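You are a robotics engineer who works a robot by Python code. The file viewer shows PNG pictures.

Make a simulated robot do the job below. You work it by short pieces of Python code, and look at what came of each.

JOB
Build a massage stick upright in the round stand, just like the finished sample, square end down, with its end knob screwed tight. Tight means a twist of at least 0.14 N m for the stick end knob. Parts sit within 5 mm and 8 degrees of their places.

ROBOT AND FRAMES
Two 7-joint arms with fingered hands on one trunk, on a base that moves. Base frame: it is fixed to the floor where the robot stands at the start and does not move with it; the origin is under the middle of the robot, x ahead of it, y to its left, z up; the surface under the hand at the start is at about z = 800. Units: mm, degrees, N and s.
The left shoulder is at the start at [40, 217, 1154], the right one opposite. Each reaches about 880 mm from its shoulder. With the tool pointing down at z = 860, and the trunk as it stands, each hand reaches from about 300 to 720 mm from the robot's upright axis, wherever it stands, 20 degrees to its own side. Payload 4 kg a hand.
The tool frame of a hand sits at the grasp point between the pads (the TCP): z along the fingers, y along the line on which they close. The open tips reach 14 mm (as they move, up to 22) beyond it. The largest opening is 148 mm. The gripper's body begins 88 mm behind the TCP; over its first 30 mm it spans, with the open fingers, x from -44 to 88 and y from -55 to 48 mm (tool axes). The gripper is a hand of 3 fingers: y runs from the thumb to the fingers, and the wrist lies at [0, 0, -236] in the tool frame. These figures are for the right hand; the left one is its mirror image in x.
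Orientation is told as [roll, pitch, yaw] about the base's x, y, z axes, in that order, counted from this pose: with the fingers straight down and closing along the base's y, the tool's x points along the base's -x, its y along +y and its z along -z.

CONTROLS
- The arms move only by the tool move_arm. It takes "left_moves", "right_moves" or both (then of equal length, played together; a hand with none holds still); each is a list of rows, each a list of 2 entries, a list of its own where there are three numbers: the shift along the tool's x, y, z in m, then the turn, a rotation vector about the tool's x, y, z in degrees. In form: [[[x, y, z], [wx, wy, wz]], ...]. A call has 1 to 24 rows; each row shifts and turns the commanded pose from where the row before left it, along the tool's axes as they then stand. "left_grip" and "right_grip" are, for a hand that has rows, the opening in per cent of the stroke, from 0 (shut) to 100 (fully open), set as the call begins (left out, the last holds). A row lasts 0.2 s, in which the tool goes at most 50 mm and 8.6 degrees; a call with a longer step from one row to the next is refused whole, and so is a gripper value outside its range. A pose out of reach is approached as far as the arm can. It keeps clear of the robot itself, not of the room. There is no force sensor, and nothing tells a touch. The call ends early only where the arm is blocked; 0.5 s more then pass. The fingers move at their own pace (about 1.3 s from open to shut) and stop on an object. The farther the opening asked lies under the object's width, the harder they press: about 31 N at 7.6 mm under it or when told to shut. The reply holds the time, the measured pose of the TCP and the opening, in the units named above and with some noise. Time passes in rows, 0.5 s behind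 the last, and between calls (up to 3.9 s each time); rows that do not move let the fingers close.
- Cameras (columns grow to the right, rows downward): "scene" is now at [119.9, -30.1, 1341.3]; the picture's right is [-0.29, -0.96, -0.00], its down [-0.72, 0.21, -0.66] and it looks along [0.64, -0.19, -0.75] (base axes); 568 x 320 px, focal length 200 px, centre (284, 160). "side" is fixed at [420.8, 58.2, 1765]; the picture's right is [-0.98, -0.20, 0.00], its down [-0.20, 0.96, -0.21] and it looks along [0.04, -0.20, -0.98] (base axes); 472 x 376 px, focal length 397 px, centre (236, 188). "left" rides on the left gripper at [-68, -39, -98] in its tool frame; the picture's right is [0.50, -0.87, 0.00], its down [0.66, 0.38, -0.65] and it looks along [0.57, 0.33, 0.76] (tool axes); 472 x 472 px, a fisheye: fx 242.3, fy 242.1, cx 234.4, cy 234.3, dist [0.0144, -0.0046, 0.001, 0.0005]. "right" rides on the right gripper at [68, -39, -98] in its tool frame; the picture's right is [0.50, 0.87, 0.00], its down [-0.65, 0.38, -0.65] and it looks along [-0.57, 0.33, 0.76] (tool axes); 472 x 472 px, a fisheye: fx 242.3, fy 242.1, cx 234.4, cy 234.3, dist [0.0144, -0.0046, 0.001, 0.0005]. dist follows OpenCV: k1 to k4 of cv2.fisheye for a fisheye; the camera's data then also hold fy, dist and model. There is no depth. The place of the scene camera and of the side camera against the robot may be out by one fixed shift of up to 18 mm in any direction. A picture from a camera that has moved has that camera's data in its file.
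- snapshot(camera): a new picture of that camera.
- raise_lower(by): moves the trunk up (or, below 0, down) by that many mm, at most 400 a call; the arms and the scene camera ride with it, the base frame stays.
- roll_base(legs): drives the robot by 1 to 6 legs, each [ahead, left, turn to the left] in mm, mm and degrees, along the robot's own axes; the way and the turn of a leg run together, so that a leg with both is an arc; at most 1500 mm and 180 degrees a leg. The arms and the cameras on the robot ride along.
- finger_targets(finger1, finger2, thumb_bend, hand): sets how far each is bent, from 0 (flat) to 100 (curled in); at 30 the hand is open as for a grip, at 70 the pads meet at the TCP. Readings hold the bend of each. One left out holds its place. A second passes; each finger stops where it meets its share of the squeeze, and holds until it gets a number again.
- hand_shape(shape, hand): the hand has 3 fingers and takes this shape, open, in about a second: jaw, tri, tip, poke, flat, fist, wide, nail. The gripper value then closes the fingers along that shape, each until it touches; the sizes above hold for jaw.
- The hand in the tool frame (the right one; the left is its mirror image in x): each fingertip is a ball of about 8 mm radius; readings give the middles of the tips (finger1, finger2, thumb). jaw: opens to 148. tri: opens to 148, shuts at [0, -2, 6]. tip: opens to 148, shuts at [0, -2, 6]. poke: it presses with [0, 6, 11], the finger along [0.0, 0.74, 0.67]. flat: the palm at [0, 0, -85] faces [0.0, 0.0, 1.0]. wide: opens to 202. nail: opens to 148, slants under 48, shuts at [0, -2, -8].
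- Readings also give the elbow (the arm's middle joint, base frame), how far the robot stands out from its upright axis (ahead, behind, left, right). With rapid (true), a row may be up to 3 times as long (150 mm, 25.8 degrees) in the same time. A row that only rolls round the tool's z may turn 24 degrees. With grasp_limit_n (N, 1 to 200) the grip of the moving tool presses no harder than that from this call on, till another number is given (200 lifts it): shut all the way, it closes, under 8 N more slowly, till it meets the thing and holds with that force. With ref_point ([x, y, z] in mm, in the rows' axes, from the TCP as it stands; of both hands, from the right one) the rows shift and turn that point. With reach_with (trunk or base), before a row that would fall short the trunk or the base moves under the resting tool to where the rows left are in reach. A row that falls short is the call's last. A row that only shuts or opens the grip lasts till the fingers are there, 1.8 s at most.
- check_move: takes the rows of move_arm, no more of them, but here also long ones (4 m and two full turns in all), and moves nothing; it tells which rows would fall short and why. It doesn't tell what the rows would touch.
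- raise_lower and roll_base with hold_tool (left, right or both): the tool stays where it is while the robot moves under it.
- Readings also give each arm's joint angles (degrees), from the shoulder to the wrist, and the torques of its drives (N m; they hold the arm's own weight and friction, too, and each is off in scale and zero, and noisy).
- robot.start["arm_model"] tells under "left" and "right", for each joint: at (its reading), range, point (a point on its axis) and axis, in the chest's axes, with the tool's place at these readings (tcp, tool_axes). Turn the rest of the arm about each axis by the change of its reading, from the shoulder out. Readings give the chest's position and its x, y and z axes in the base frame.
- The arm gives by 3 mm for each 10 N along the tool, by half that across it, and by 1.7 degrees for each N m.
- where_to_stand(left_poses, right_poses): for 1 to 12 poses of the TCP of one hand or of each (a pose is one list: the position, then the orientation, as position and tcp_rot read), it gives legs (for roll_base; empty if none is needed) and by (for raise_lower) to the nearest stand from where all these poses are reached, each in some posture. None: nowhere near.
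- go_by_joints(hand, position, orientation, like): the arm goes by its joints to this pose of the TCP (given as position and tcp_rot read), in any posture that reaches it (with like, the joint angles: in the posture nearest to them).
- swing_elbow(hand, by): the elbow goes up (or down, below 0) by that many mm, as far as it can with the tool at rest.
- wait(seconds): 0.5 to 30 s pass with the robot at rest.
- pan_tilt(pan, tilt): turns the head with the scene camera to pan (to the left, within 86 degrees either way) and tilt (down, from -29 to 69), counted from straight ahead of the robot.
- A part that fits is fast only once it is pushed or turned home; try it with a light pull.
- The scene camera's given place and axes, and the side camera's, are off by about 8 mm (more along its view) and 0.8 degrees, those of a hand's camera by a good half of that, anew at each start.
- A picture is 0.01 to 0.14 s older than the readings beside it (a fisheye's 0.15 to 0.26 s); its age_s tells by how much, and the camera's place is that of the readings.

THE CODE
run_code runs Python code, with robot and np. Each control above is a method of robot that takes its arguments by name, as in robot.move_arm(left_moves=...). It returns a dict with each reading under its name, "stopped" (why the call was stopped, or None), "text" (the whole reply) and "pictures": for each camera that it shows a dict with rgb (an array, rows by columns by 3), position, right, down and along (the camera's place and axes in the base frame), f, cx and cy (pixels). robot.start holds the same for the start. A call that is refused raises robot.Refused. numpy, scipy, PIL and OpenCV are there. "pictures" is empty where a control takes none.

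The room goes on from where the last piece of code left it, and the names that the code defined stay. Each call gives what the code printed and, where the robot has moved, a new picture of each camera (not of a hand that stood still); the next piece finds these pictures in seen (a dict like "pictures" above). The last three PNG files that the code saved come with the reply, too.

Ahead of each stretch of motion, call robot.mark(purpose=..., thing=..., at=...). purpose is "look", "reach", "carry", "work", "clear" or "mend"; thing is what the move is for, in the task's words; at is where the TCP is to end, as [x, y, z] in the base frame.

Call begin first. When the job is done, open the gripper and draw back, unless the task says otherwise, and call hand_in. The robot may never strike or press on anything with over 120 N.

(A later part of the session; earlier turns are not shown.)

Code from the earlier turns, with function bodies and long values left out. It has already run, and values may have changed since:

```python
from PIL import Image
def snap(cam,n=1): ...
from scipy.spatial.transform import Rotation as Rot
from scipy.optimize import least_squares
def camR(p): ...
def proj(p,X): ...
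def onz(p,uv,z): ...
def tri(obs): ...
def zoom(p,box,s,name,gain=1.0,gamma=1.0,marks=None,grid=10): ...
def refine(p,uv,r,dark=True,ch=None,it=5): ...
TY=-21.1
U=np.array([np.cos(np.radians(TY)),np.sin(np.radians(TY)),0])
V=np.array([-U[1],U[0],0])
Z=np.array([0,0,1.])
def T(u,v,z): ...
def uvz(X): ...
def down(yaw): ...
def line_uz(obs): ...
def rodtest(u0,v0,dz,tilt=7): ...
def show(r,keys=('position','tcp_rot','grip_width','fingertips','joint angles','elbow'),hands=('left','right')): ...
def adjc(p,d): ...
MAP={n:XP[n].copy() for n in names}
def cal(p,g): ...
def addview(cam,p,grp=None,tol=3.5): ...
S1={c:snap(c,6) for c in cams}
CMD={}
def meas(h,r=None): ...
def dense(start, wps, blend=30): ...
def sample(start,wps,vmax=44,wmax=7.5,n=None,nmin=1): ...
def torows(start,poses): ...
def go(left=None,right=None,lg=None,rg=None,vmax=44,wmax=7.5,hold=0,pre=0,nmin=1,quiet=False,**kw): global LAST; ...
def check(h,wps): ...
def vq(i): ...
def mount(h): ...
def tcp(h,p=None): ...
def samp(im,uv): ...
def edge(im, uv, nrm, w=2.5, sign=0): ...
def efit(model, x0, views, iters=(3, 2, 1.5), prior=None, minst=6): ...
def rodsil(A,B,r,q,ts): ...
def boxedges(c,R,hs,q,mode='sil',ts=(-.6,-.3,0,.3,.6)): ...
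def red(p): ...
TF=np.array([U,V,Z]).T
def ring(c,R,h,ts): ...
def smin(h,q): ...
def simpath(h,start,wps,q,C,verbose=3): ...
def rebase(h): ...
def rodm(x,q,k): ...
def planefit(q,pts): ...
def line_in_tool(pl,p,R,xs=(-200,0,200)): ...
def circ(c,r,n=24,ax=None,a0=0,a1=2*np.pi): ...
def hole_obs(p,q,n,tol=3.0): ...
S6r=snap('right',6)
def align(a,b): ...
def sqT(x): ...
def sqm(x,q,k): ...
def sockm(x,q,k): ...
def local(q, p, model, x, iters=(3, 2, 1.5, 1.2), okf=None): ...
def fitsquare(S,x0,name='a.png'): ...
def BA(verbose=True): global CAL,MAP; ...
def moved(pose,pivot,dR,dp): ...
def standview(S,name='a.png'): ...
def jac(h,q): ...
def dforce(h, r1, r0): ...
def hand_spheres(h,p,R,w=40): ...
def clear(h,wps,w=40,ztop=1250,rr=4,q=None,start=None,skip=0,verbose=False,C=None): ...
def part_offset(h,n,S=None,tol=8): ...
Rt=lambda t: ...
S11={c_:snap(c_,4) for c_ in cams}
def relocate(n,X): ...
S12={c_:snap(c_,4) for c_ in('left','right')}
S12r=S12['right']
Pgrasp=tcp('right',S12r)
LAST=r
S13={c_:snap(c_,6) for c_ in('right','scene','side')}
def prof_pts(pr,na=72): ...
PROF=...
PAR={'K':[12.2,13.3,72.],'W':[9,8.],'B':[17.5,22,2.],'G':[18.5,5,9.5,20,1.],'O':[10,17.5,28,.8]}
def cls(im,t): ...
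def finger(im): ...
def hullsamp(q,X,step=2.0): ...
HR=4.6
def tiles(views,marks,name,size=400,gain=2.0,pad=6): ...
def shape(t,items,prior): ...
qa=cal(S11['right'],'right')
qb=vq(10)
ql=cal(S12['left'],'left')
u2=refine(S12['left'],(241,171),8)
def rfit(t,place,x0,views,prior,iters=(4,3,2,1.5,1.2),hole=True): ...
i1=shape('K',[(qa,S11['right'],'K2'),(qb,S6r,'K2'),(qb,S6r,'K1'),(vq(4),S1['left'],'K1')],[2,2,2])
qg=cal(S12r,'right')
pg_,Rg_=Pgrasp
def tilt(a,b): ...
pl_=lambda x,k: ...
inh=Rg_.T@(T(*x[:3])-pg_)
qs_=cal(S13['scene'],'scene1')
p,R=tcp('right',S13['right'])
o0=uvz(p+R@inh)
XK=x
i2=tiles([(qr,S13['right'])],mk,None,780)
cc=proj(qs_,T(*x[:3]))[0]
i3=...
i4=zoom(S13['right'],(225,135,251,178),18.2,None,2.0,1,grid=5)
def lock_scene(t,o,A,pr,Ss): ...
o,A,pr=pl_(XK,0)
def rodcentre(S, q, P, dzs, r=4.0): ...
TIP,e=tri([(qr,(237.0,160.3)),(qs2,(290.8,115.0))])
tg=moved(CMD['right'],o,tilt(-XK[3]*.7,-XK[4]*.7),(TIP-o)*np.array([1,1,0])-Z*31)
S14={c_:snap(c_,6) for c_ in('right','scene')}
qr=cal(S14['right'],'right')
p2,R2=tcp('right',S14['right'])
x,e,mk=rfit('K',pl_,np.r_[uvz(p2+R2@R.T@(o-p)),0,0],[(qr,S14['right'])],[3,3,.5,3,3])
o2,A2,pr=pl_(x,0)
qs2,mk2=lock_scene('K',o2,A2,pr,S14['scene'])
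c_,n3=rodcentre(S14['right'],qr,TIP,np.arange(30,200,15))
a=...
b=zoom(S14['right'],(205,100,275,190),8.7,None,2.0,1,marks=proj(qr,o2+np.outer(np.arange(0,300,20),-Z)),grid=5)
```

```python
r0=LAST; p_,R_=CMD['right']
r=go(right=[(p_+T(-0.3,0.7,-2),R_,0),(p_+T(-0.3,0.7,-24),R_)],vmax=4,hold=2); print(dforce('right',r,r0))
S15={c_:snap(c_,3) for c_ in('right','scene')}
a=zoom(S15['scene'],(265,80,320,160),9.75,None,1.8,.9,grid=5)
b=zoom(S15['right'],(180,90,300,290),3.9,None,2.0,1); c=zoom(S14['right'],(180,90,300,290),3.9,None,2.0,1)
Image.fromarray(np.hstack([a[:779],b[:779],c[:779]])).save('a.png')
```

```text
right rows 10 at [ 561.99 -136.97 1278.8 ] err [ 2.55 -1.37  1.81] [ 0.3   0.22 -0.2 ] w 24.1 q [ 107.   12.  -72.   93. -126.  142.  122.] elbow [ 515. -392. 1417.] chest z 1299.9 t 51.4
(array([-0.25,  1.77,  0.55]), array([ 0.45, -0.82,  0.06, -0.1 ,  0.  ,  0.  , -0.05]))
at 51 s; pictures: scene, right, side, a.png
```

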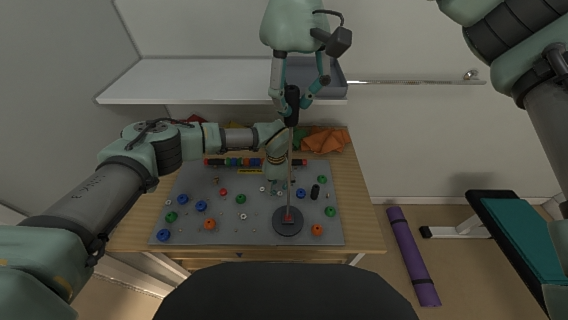

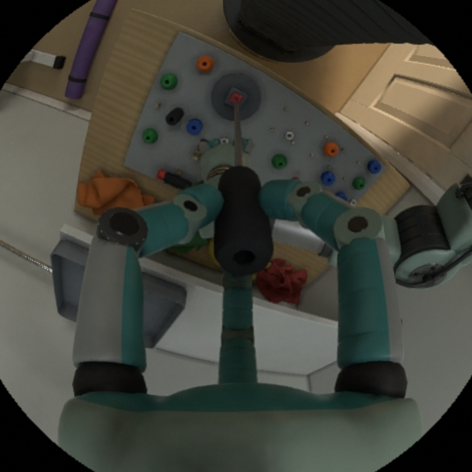

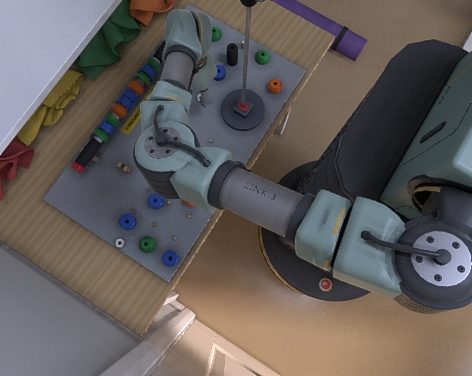

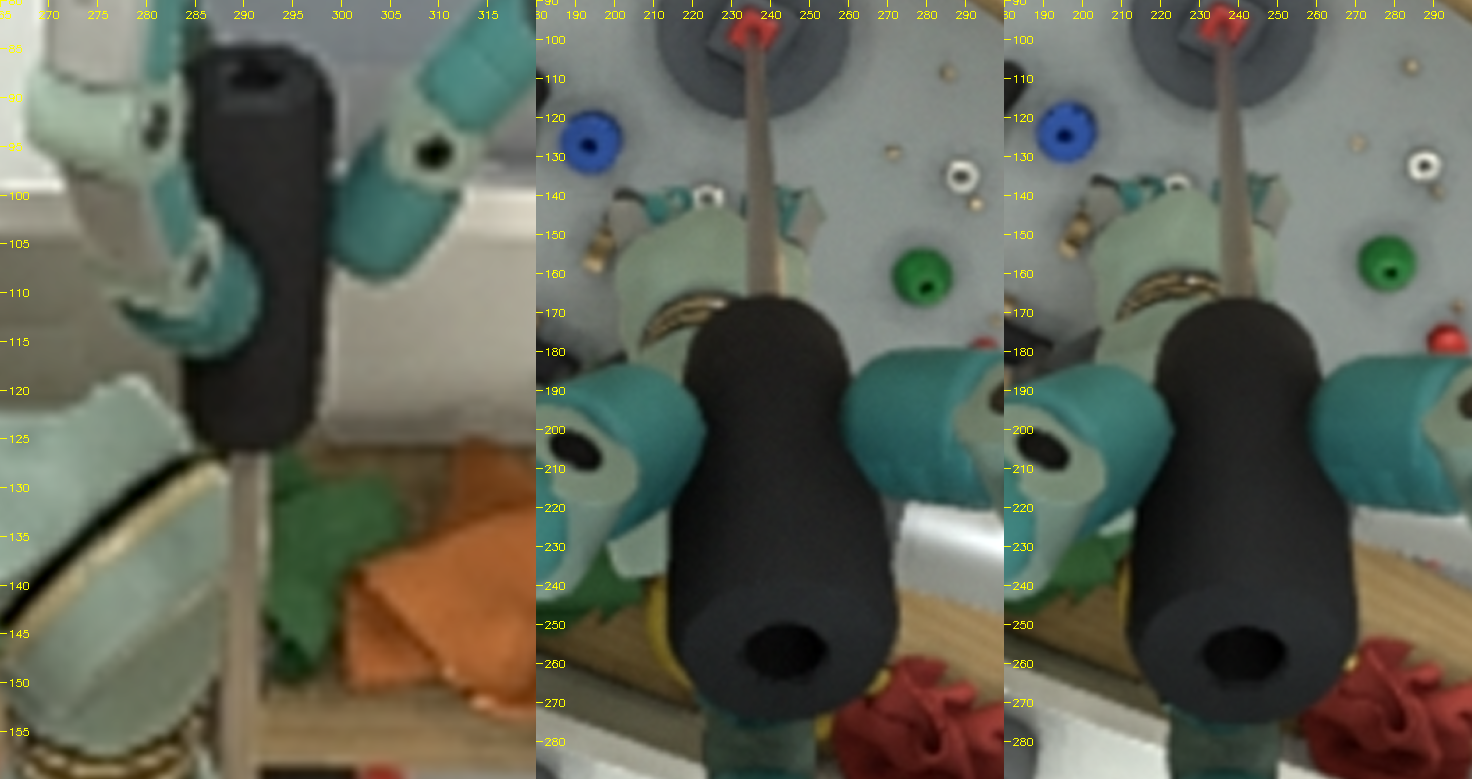

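```python
p_,R_=CMD['right']
r=go(right=[(p_-Z*72,R_)],vmax=16,hold=1); print(dforce('right',r,r0))
robot.mark(purpose='clear',thing='first black grip',at=CMD['right'][0].tolist())
r=go(right=[],rg=38,hold=2)
S16={c_:snap(c_,3) for c_ in('right','scene','left')}
a=zoom(S16['scene'],(240,90,340,245),5,None,1.8,.9)
b=zoom(S16['right'],(160,70,320,290),3.53,None,2.0,1)
Image.fromarray(np.hstack([a[:775],b[:775]])).save('a.png')
```

```text
right rows 7 at [ 561.28 -135.42 1207.3 ] err [1.84 0.18 2.31] [ 0.3   0.22 -0.  ] w 23.6 q [  98.   13.  -73.  100. -130.  137.  129.] elbow [ 526. -399. 1357.] chest z 1299.9 t 53.3
(array([-1.33,  0.55,  1.88]), array([ 0.62, -0.36,  0.69,  0.75, -0.05,  0.01, -0.02]))
right rows 3 at [ 561.28 -135.42 1207.4 ] err [1.84 0.18 2.41] [ 0.4   0.22 -0.2 ] w 55.8 q [  98.   13.  -73.  100. -130.  137.  129.] elbow [ 526. -399. 1357.] chest z 1299.9 t 55.1
at 55 s; pictures: scene, right, side, a.png
```

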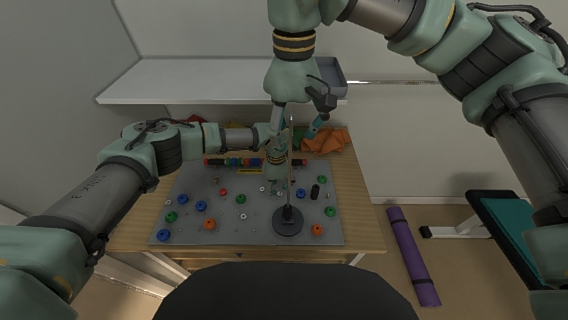

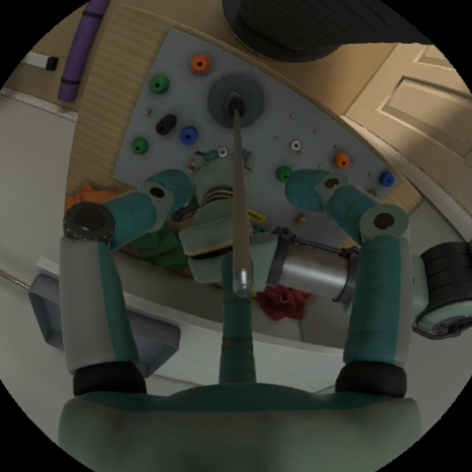

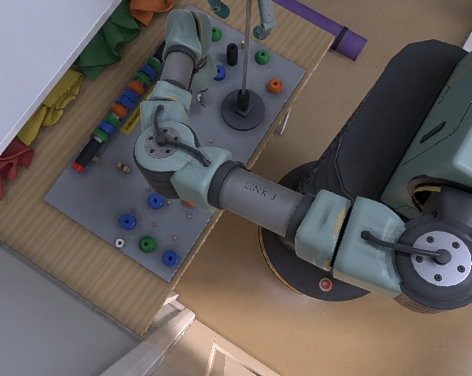

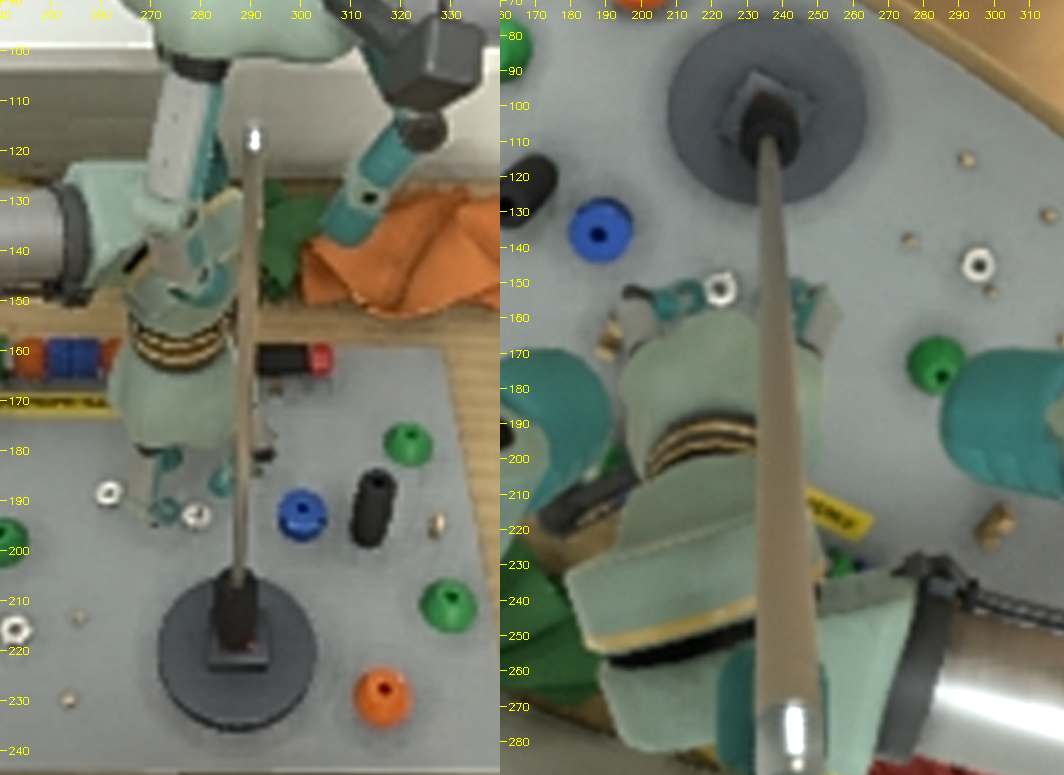

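```python
zoom(S16['right'],(222,255,264,305),14,'b.png',1.8,1,grid=5)
print('tip',uvz(tri([(cal(S16['right'],'right'),(243.3,288)),(cal(S13['right'],'right'),(237.0,160.3))])[0]))
MATZ=810.3
off,Sl=part_offset('left','W2',S16['left'],tol=8)
pl,Rl=tcp('left',Sl); print(uvz(pl),uvz(off),'cmd',uvz(CMD['left'][0]))
zl=np.mean([pl[2],LAST['left_position'][2]])
pw=CMD['left'][0]+off*[1,1,0]+Z*(MATZ+14.3-zl)
p_,R_=CMD['right']; R60=down(TY+60)
wr=[(p_+T(5,-75,0),R_,35),(T(596,-287,1080),down(TY+35),60),(np.r_[MAP['G3'][:2],885],R60)]
clear('right',wr,w=56,ztop=1255)
robot.mark(purpose='reach',thing='first white spacer and green cone',at=pw.tolist())
r0=LAST
r=go(left=[(pw+Z*20,CMD['left'][1],8),(pw,CMD['left'][1])],right=wr,vmax=40,hold=3); print(dforce('left',r,r0))
S17={c_:snap(c_,4) for c_ in('right','scene','left')}
zoom(S17['left'],(160,150,320,290),6,'a.png',1.8,.9)
off,_=part_offset('left','W2',S17['left']); print(uvz(off))
```

```text
tip [ 562.11 -134.87 1247.94]
W2 seen [ 666.87 -104.97  817.5 ] map [ 667.51 -104.08  817.5 ]
[661.97 -98.35 870.28] [  4.9   -6.62 -52.78] cmd [660.44 -98.7  870.  ]
right {'rod': 12, 'shelf': 131, 'wall': 543, 'handle': 846} ik err 0.0 q end [  68.   34.  -92.  100. -139.   95.   69.]
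left rows 16 at [ 667.54 -105.24  824.4 ] err [2.2  0.07 0.09] [ 0.   0.1 -0.1] w 32.5 q [  70.    8. -101.   64. -126.   82.  -53.] elbow [ 514.  105. 1169.] chest z 1299.7 t 58.4
right rows 16 at [ 595.12 -290.33  885.7 ] err [-0.74 -2.95  0.7 ] [ 0.15  0.26 -0.  ] w 55.9 q [  69.   35.  -93.  101. -138.   95.   70.] elbow [ 462. -529. 1184.] chest z 1299.7 t 58.4
(array([-0.41,  0.16, -0.98]), array([-0.39, -0.12, -1.  ,  0.14,  0.06, -0.03, -0.05]))
W2 seen [ 668.16 -105.8   817.5 ] map [ 667.51 -104.08  817.5 ]
[-0.17  0.76 -6.94]
at 58 s; pictures: scene, right, left, side, b.png, a.png
```

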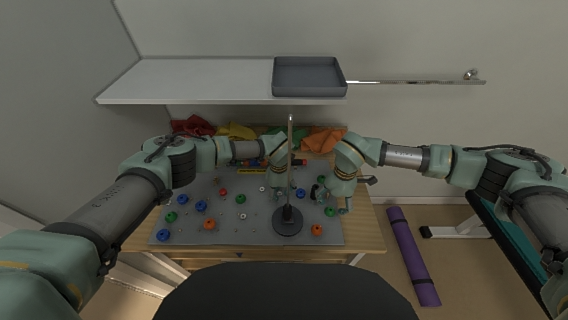

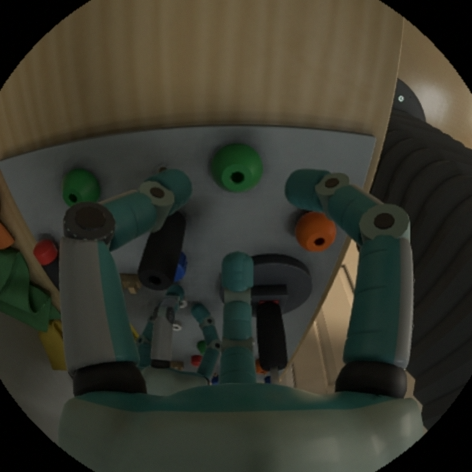

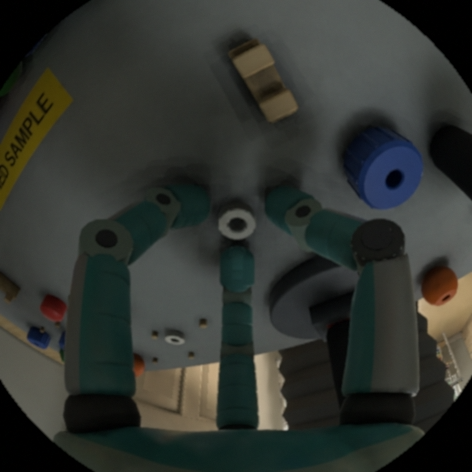

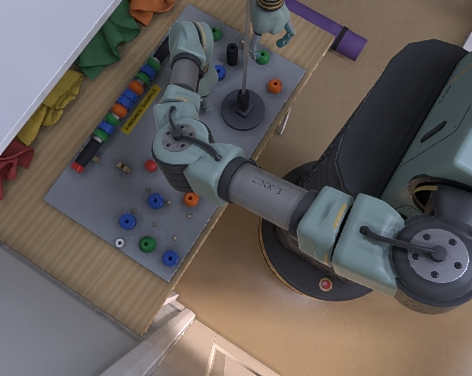

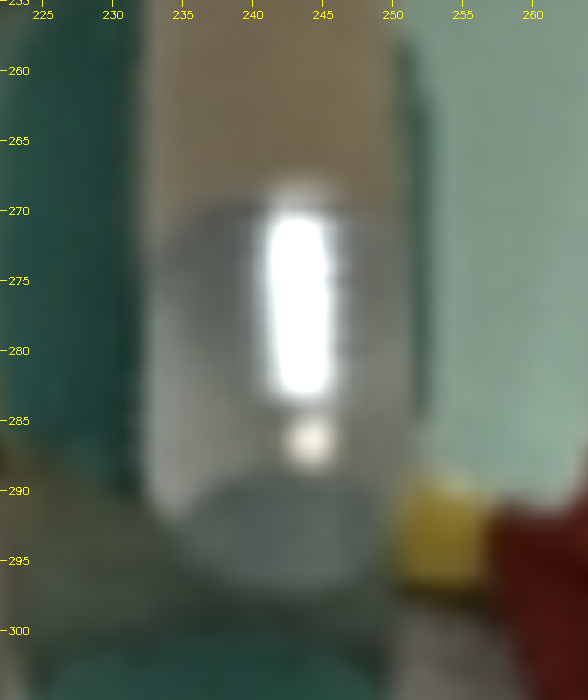

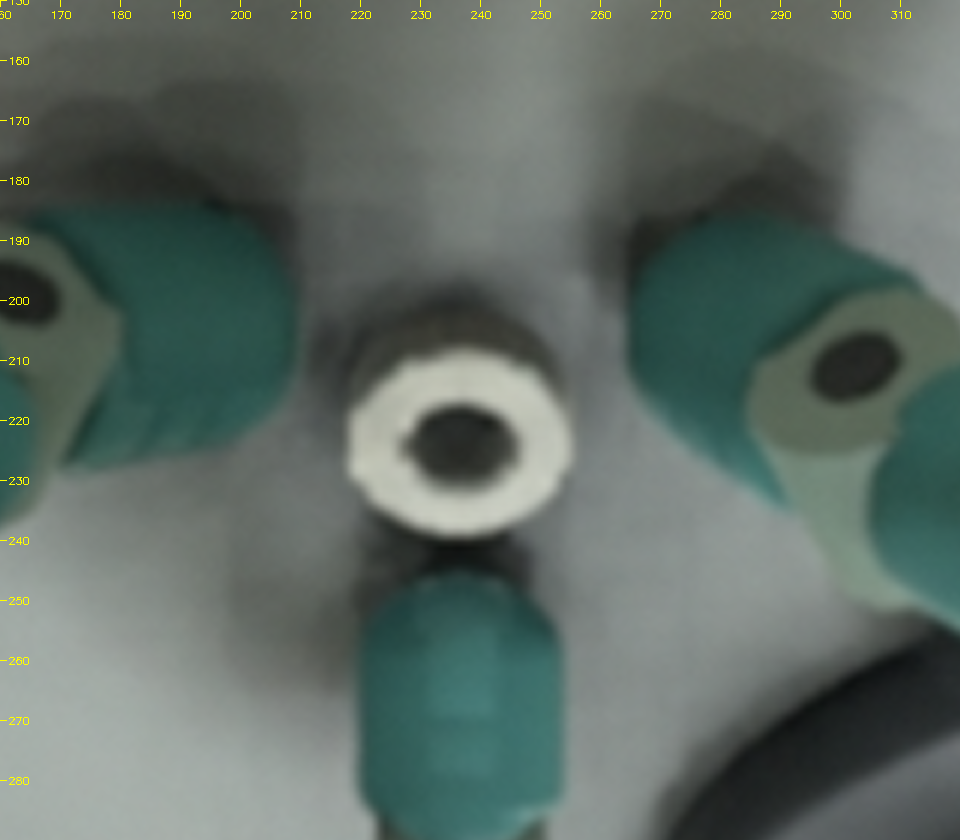

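```python
X,e=tri([(cal(S16['right'],'right'),(242.7,292.7)),(cal(S13['right'],'right'),(237.0,160.3))]); print('tip',uvz(X),e)
r0=LAST; p_,R_=CMD['left']
r=go(left=[(p_+T(0,0.5,-1.3),R_)],hold=1); print(dforce('left',r,r0),r['left_fingertips'])
r=go(left=[],lg=0,grasp_limit_n=5); print(dforce('left',r,r0),r['left_fingertips'])
robot.mark(purpose='carry',thing='first white spacer',at=T(561,-136,1200).tolist())
r=go(left=[(CMD['left'][0]+Z*24,R_)],vmax=8,hold=2); print(r['left_fingertips'])
S18=snap('left',4); zoom(S18,(160,150,320,290),6,'a.png',1.8,.9)
```

```text
tip [ 560.95 -135.77 1251.37] [array([-4.45,  0.17]), array([ 2.17, -0.1 ])]
left rows 2 at [ 665.92 -105.76  823.7 ] err [ 0.58 -0.95  0.69] [-0.1  0.  -0.1] w 33.3 q [  70.    8. -101.   64. -127.   82.  -52.] elbow [ 514.  105. 1169.] chest z 1299.7 t 58.9
(array([ 0.98, -0.98, -3.62]), array([-1.49, -0.23, -0.08, -0.57,  0.03,  0.03,  0.04])) [[-21.6, 12.4, 5.1], [21.1, 11.9, 6.8], [-0.3, -23.5, 6.1]]
left rows 1 at [ 665.56 -106.22  824.  ] err [ 0.22 -1.41  0.99] [-0.1  0.1 -0.1] w 17.1 q [  70.    8. -101.   64. -126.   82.  -53.] elbow [ 511.  103. 1168.] chest z 1299.7 t 59.8
(array([-0.29,  1.54, -1.  ]), array([-0.76,  1.16, -0.43, -0.2 , -0.23,  0.16,  0.04])) [[-15.5, 8.9, 6.0], [14.0, 9.0, 6.2], [-0.6, -15.4, 5.9]]
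left rows 5 at [ 666.53 -106.49  846.3 ] err [ 1.18 -1.68 -0.71] [-0.1  0.1 -0.1] w 0.2 q [  72.    9. -101.   68. -126.   84.  -52.] elbow [ 519.  113. 1186.] chest z 1299.7 t 61.4
[[-6.6, 4.1, 7.1], [6.2, 3.9, 7.0], [0.5, -6.9, 6.0]]
at 61 s; pictures: scene, left, side, a.png
```

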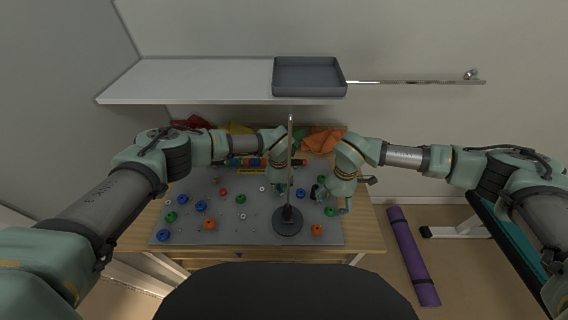

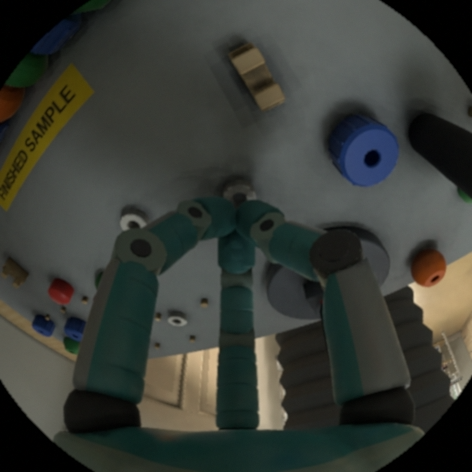

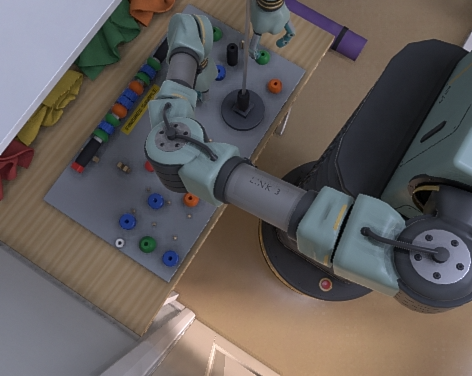

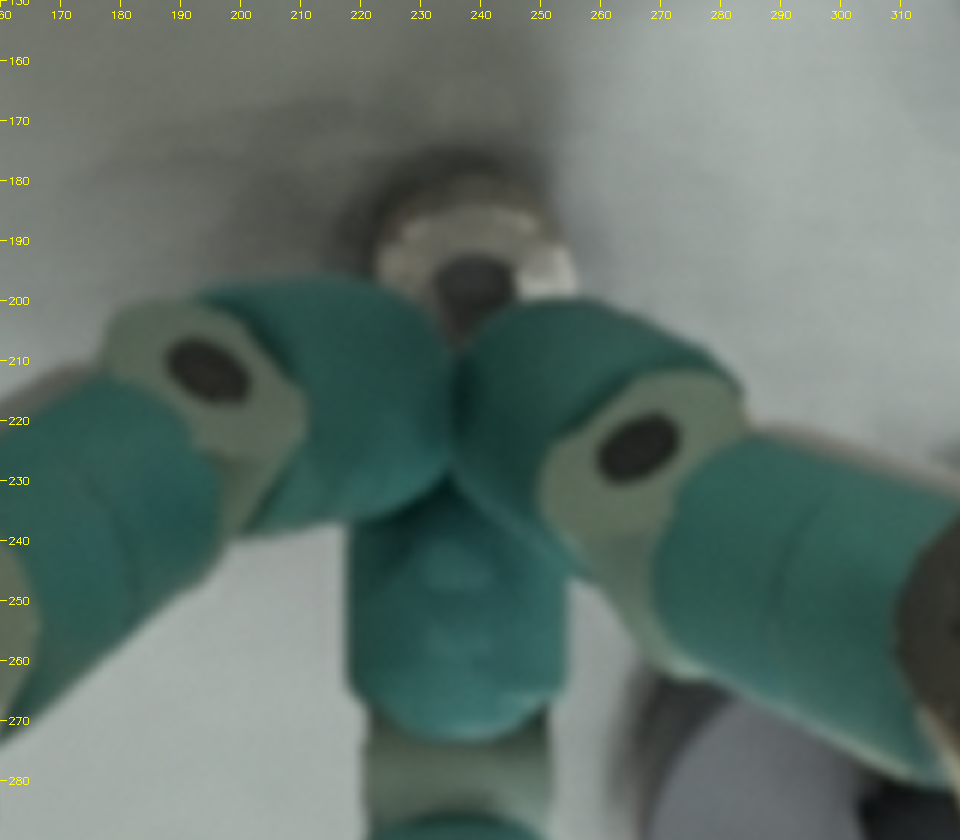

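```python
robot.mark(purpose='mend',thing='first white spacer',at=(CMD['left'][0]-Z*25).tolist())
r=go(left=[(CMD['left'][0]+Z*14,CMD['left'][1])],lg=20,vmax=14)
r=robot.hand_shape(shape='nail',hand='left'); LAST=r; show(r,hands=('left',))
r=go(left=[],lg=20.5,hold=1); show(r,hands=('left',)); print(r['left_bend'])
S19={c_:snap(c_,5) for c_ in('right','scene','left')}
zoom(S19['left'],(130,130,350,320),5,'a.png',1.8,.9)
c=proj(cal(S19['right'],'right'),meas('left')[0])[0]; zoom(S19['right'],(c[0]-50,c[1]-40,c[0]+50,c[1]+60),9,'b.png',2.6,.8)
off,_=part_offset('left','W2',S19['left']); print(uvz(off))
```

```text
left rows 2 at [ 666.57 -106.05  859.5 ] err [ 1.22 -1.24 -1.51] [-0.1  0.1 -0.1] w 29.4 q [  74.    9. -101.   70. -126.   85.  -51.] elbow [ 518.  117. 1194.] chest z 1299.7 t 62.4
t 63.3 stopped None base [73.0, -165.8, -21.2] chest [80.1, -169.4, 1299.7]
left uvz [ 666.75 -105.98  859.5 ] rot [-0.1, 0.1, -21.2] w 140.6 tips [[-69.1, 40.1, 6.0], [69.6, 40.3, 6.9], [0.5, -81.7, 6.2]] q [73.6, 9.3, -101.1, 69.5, -125.7, 85.0, -50.9] elbow [ 519.  116. 1192.]
left rows 2 at [ 666.7  -106.11  859.5 ] err [ 1.35 -1.29 -1.51] [-0.1  0.1 -0.1] w 30.6 q [  74.    9. -101.   70. -126.   85.  -51.] elbow [ 519.  116. 1192.] chest z 1299.7 t 66.2
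t 66.2 stopped None base [73.0, -165.8, -21.2] chest [80.1, -169.4, 1299.7]
left uvz [ 666.7  -106.11  859.5 ] rot [-0.1, 0.1, -21.2] w 30.6 tips [[-19.2, 12.2, -7.9], [19.4, 10.3, -7.8], [-0.6, -22.8, -7.5]] q [73.6, 9.3, -101.1, 69.5, -125.7, 85.0, -50.9] elbow [ 519.  116. 1192.]
[67.0, 67.0, 55.0]
W2 seen [ 668.78 -107.11  817.5 ] map [ 667.51 -104.08  817.5 ]
[  1.39  -1.95 -42.07]
at 66 s; pictures: scene, left, side, a.png, b.png
```

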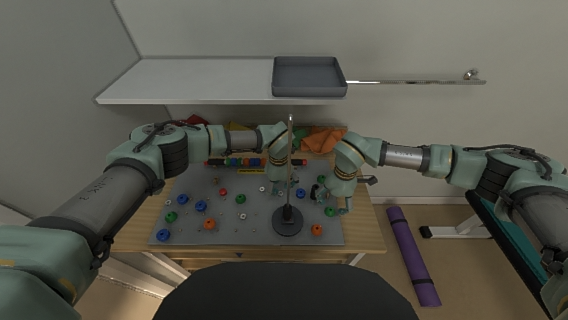

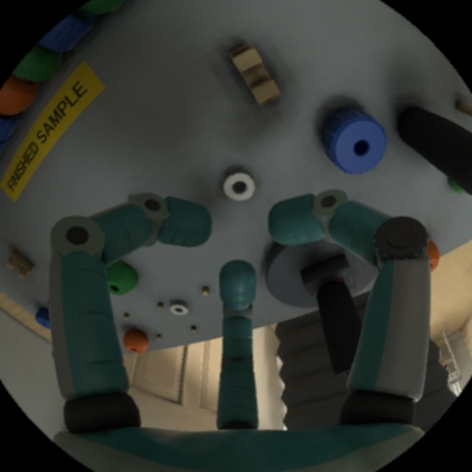

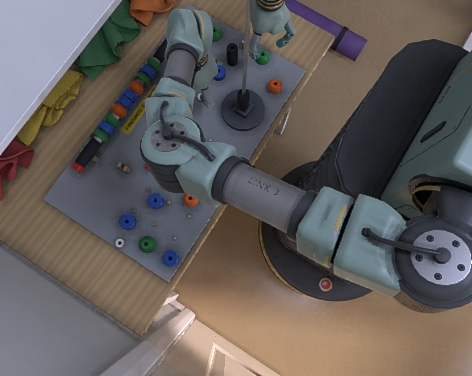

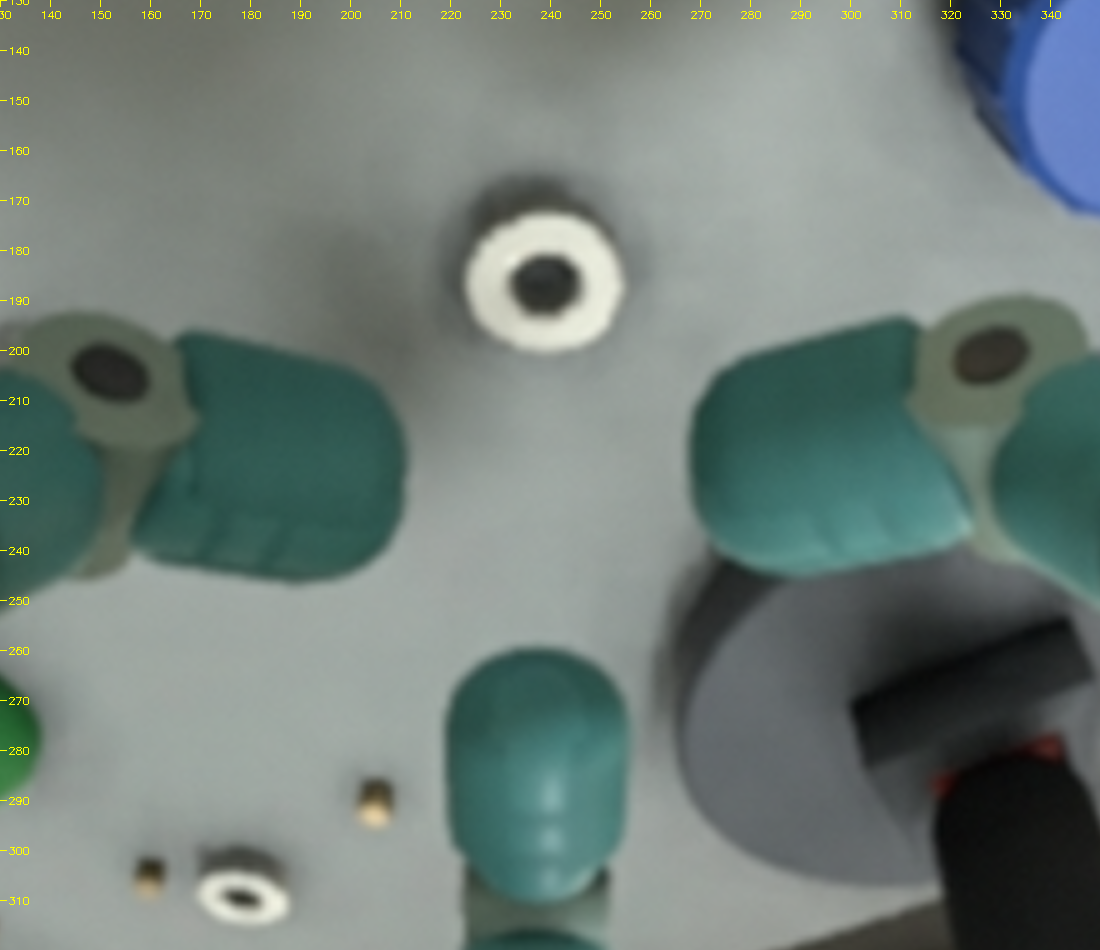

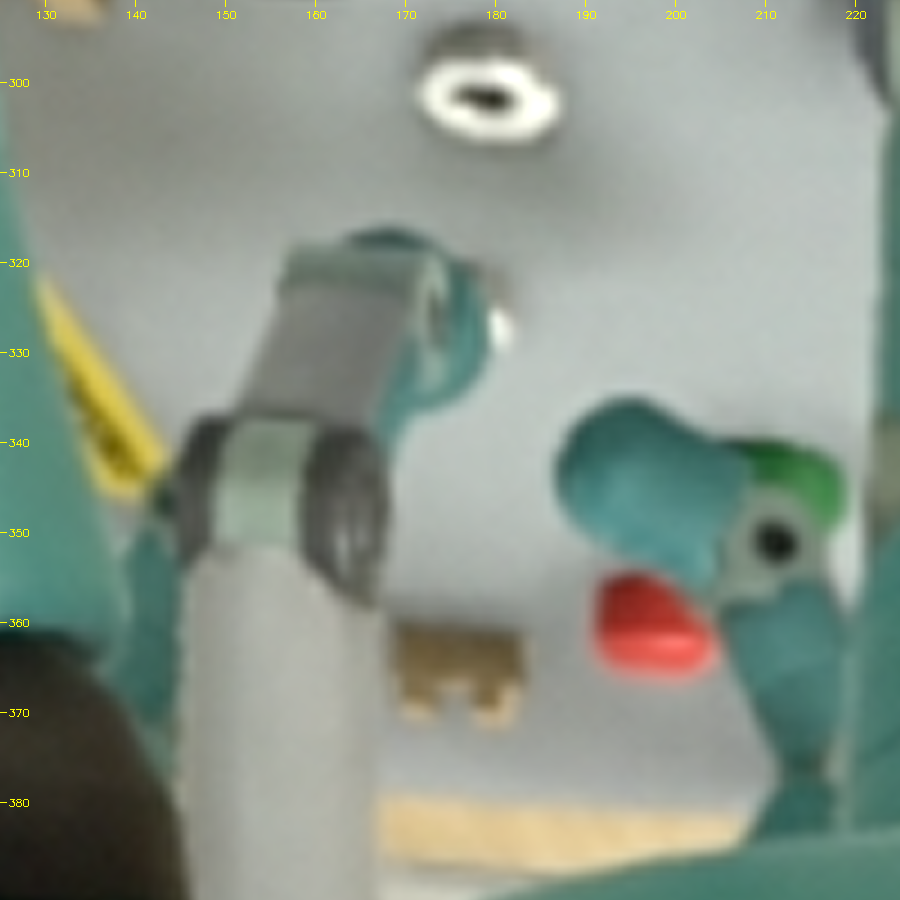

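```python
p_,R_=CMD['left']; zl=859.5
robot.mark(purpose='reach',thing='first white spacer',at=np.r_[(p_+off)[:2],811].tolist())
pw=p_+off*[1,1,0]+Z*(MATZ+4-zl)
r=go(left=[(pw+Z*20,R_,6),(pw,R_)],vmax=12,hold=1); r0=r; print(r['left_fingertips'])
for i in range(4):
    r=go(left=[(CMD['left'][0]-Z*1.5,R_)],quiet=True); f,dt=dforce('left',r,r0); print(uvz(r['left_position']),uvz(CMD['left'][0])[2],f,dt,r['left_fingertips'])
    if f[2]<-3: break
S20={c_:snap(c_,4) for c_ in('right','left')}
zoom(S20['left'],(150,150,330,320),5,'a.png',1.8,.9)
c=proj(cal(S20['right'],'right'),meas('left')[0])[0]; zoom(S20['right'],(c[0]-45,c[1]-35,c[0]+45,c[1]+45),10,'b.png',2.6,.8)
off,_=part_offset('left','W2',S20['left']); print(uvz(off))
```

```text
left rows 7 at [ 667.17 -106.78  816.7 ] err [ 0.43 -0.01  0.89] [-0.1  0.1 -0.1] w 30.6 q [  69.    7. -102.   62. -126.   81.  -53.] elbow [ 510.  100. 1166.] chest z 1299.7 t 68.6
[[-20.3, 11.8, -8.1], [19.4, 10.3, -7.8], [-0.6, -22.8, -7.5]]
[ 667.74 -107.42  814.3 ] 814.3102841874037 [-0.45 -0.43 -1.1 ] [-0.85 -0.09 -0.02  0.5  -0.14 -0.09  0.04] [[-20.3, 11.8, -8.1], [19.4, 10.3, -7.8], [-0.6, -22.8, -7.5]]
[ 667.4  -106.26  814.  ] 812.8102841874037 [ 0.98 -2.21 -3.06] [-1.08 -1.17  0.1  -0.11  0.02 -0.11 -0.06] [[-20.3, 11.8, -8.1], [19.4, 10.3, -7.8], [-0.6, -22.8, -7.5]]
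not found W2
[-0.67  1.08  4.08]
at 70 s; pictures: scene, left, side, a.png, b.png
```

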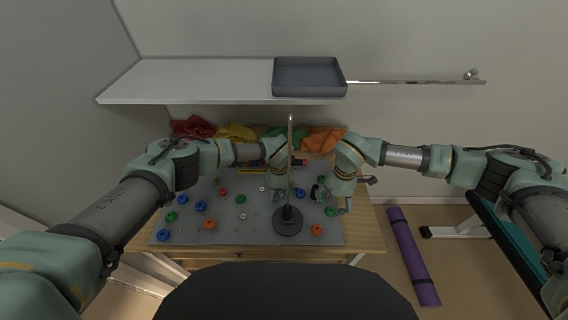

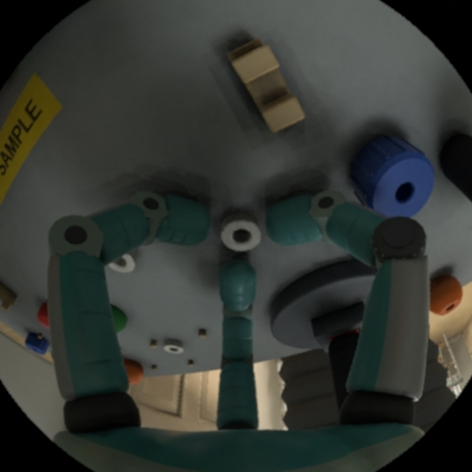

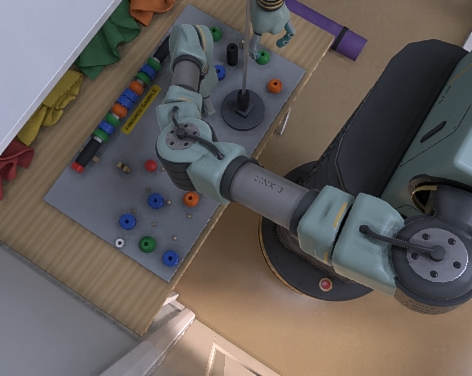

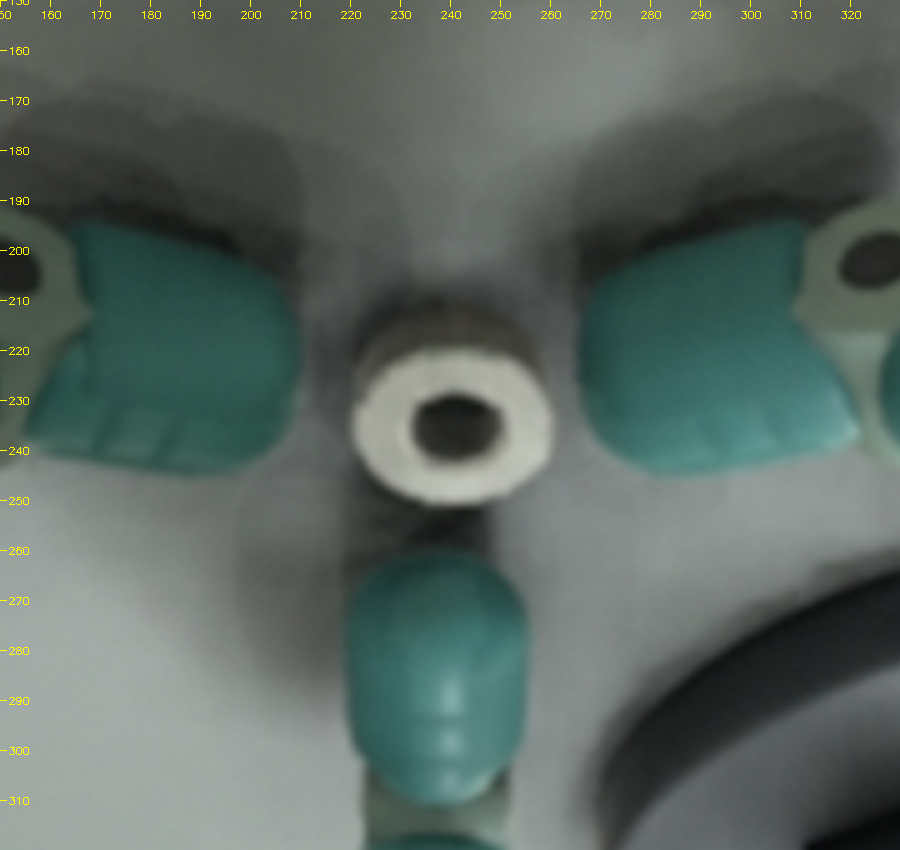

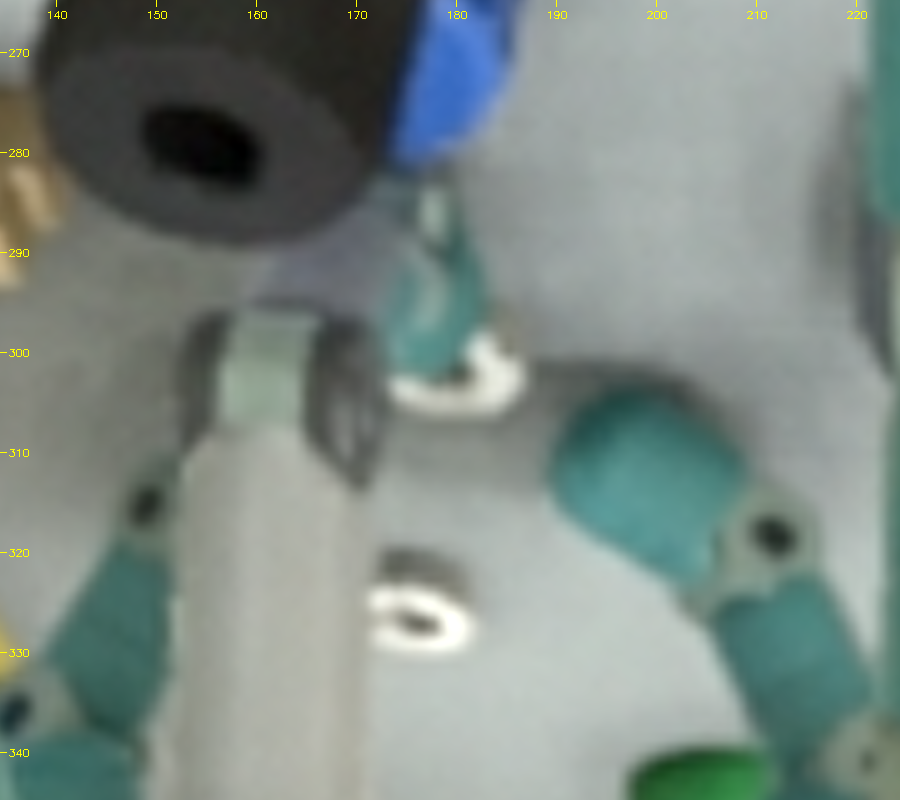

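```python
u0=refine(S20['left'],(241,235),11); print(u0); p_,R_=CMD['left']
for i in range(4):
    r=go(left=[(CMD['left'][0]-Z*1.6+(T(-.3,-.5,0) if i==0 else 0),R_)],quiet=True,hold=1); f,dt=dforce('left',r,r0)
    S=snap('left',2); u1=refine(S,u0+[0,1.5],11); print(uvz(r['left_position'])[2],round(uvz(CMD['left'][0])[2],1),u1,u1-u0,f,r['left_fingertips']); d=u1[1]-u0[1]; u0=u1
    if d<1.0 and i>0: break
zoom(S,(150,150,330,320),5,'a.png',1.8,.9)
```

```text
[241.02 235.11]
811.2 811.2 [240.48 237.67] [-0.54  2.56] [ 0.91 -1.5  -2.85] [[-20.3, 11.8, -8.1], [19.4, 10.3, -7.8], [-0.6, -22.8, -7.5]]
809.5 809.6 [239.39 239.86] [-1.08  2.19] [ 0.87 -1.71 -2.66] [[-20.3, 11.8, -8.1], [19.4, 10.3, -7.8], [-0.6, -22.8, -7.5]]
809.1 808.0 [239.7  242.54] [0.31 2.68] [ 0.44 -1.58 -2.26] [[-20.3, 11.8, -8.1], [19.4, 10.3, -7.8], [-0.6, -22.8, -7.5]]
808.8 806.4 [239.67 244.66] [-0.04  2.11] [-0.21 -0.72 -4.52] [[-20.3, 10.7, -8.4], [19.4, 10.3, -7.8], [-0.6, -22.8, -7.5]]
at 72 s; pictures: scene, left, side, a.png
```

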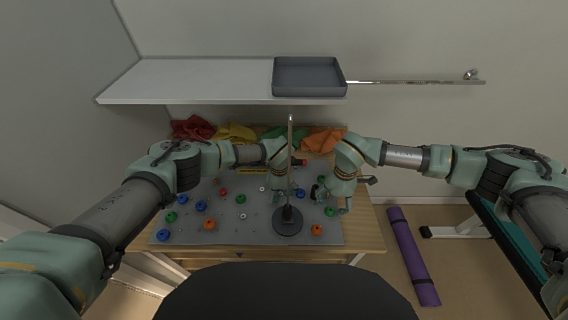

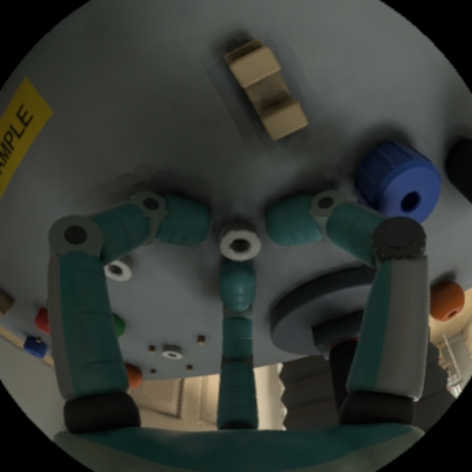

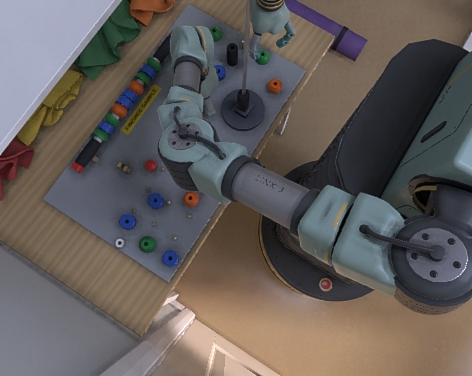

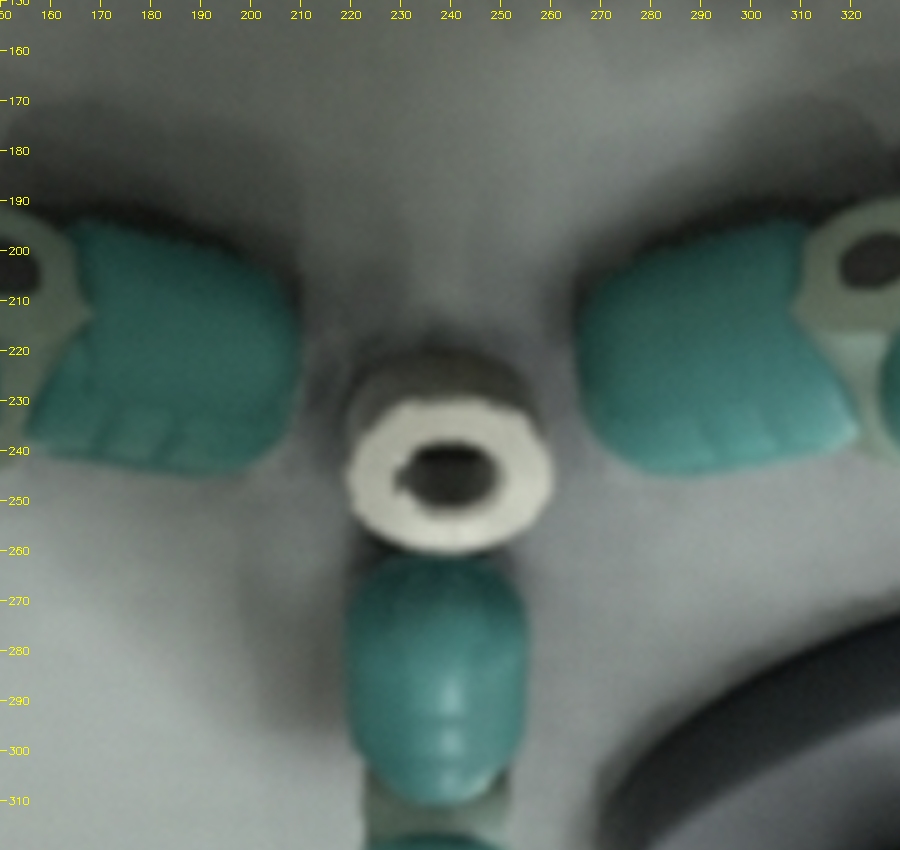

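```python
r=go(left=[],lg=0,grasp_limit_n=5,hold=2); print(r['left_fingertips'])
Sg=snap('left',2)
robot.mark(purpose='carry',thing='first white spacer',at=T(561,-136,1200).tolist())
r=go(left=[(CMD['left'][0]+Z*24,R_)],vmax=8,hold=1); print(r['left_fingertips'])
S18=snap('left',4); Image.fromarray(np.hstack([zoom(s,(170,180,310,310),5.5,None,1.8,.9) for s in(Sg,S18)])).save('a.png')
```

```text
left rows 3 at [ 668.21 -106.7   807.5 ] err [1.77 0.57 1.09] [ 0.   0.1 -0.1] w 18.6 q [  68.    6. -102.   60. -126.   80.  -54.] elbow [ 507.   98. 1160.] chest z 1299.7 t 72.9
[[-13.9, 8.2, -8.6], [13.3, 8.3, -8.9], [-0.1, -16.1, -8.8]]
left rows 4 at [ 667.9  -108.11  831.8 ] err [ 1.46 -0.84  1.39] [ 0.   0.1 -0.1] w 17.3 q [  71.    7. -102.   64. -126.   82.  -52.] elbow [ 513.  104. 1173.] chest z 1299.7 t 74.0
[[-12.3, 8.0, -9.2], [13.3, 8.3, -8.9], [-0.1, -16.1, -8.8]]
at 74 s; pictures: scene, left, side, a.png
```

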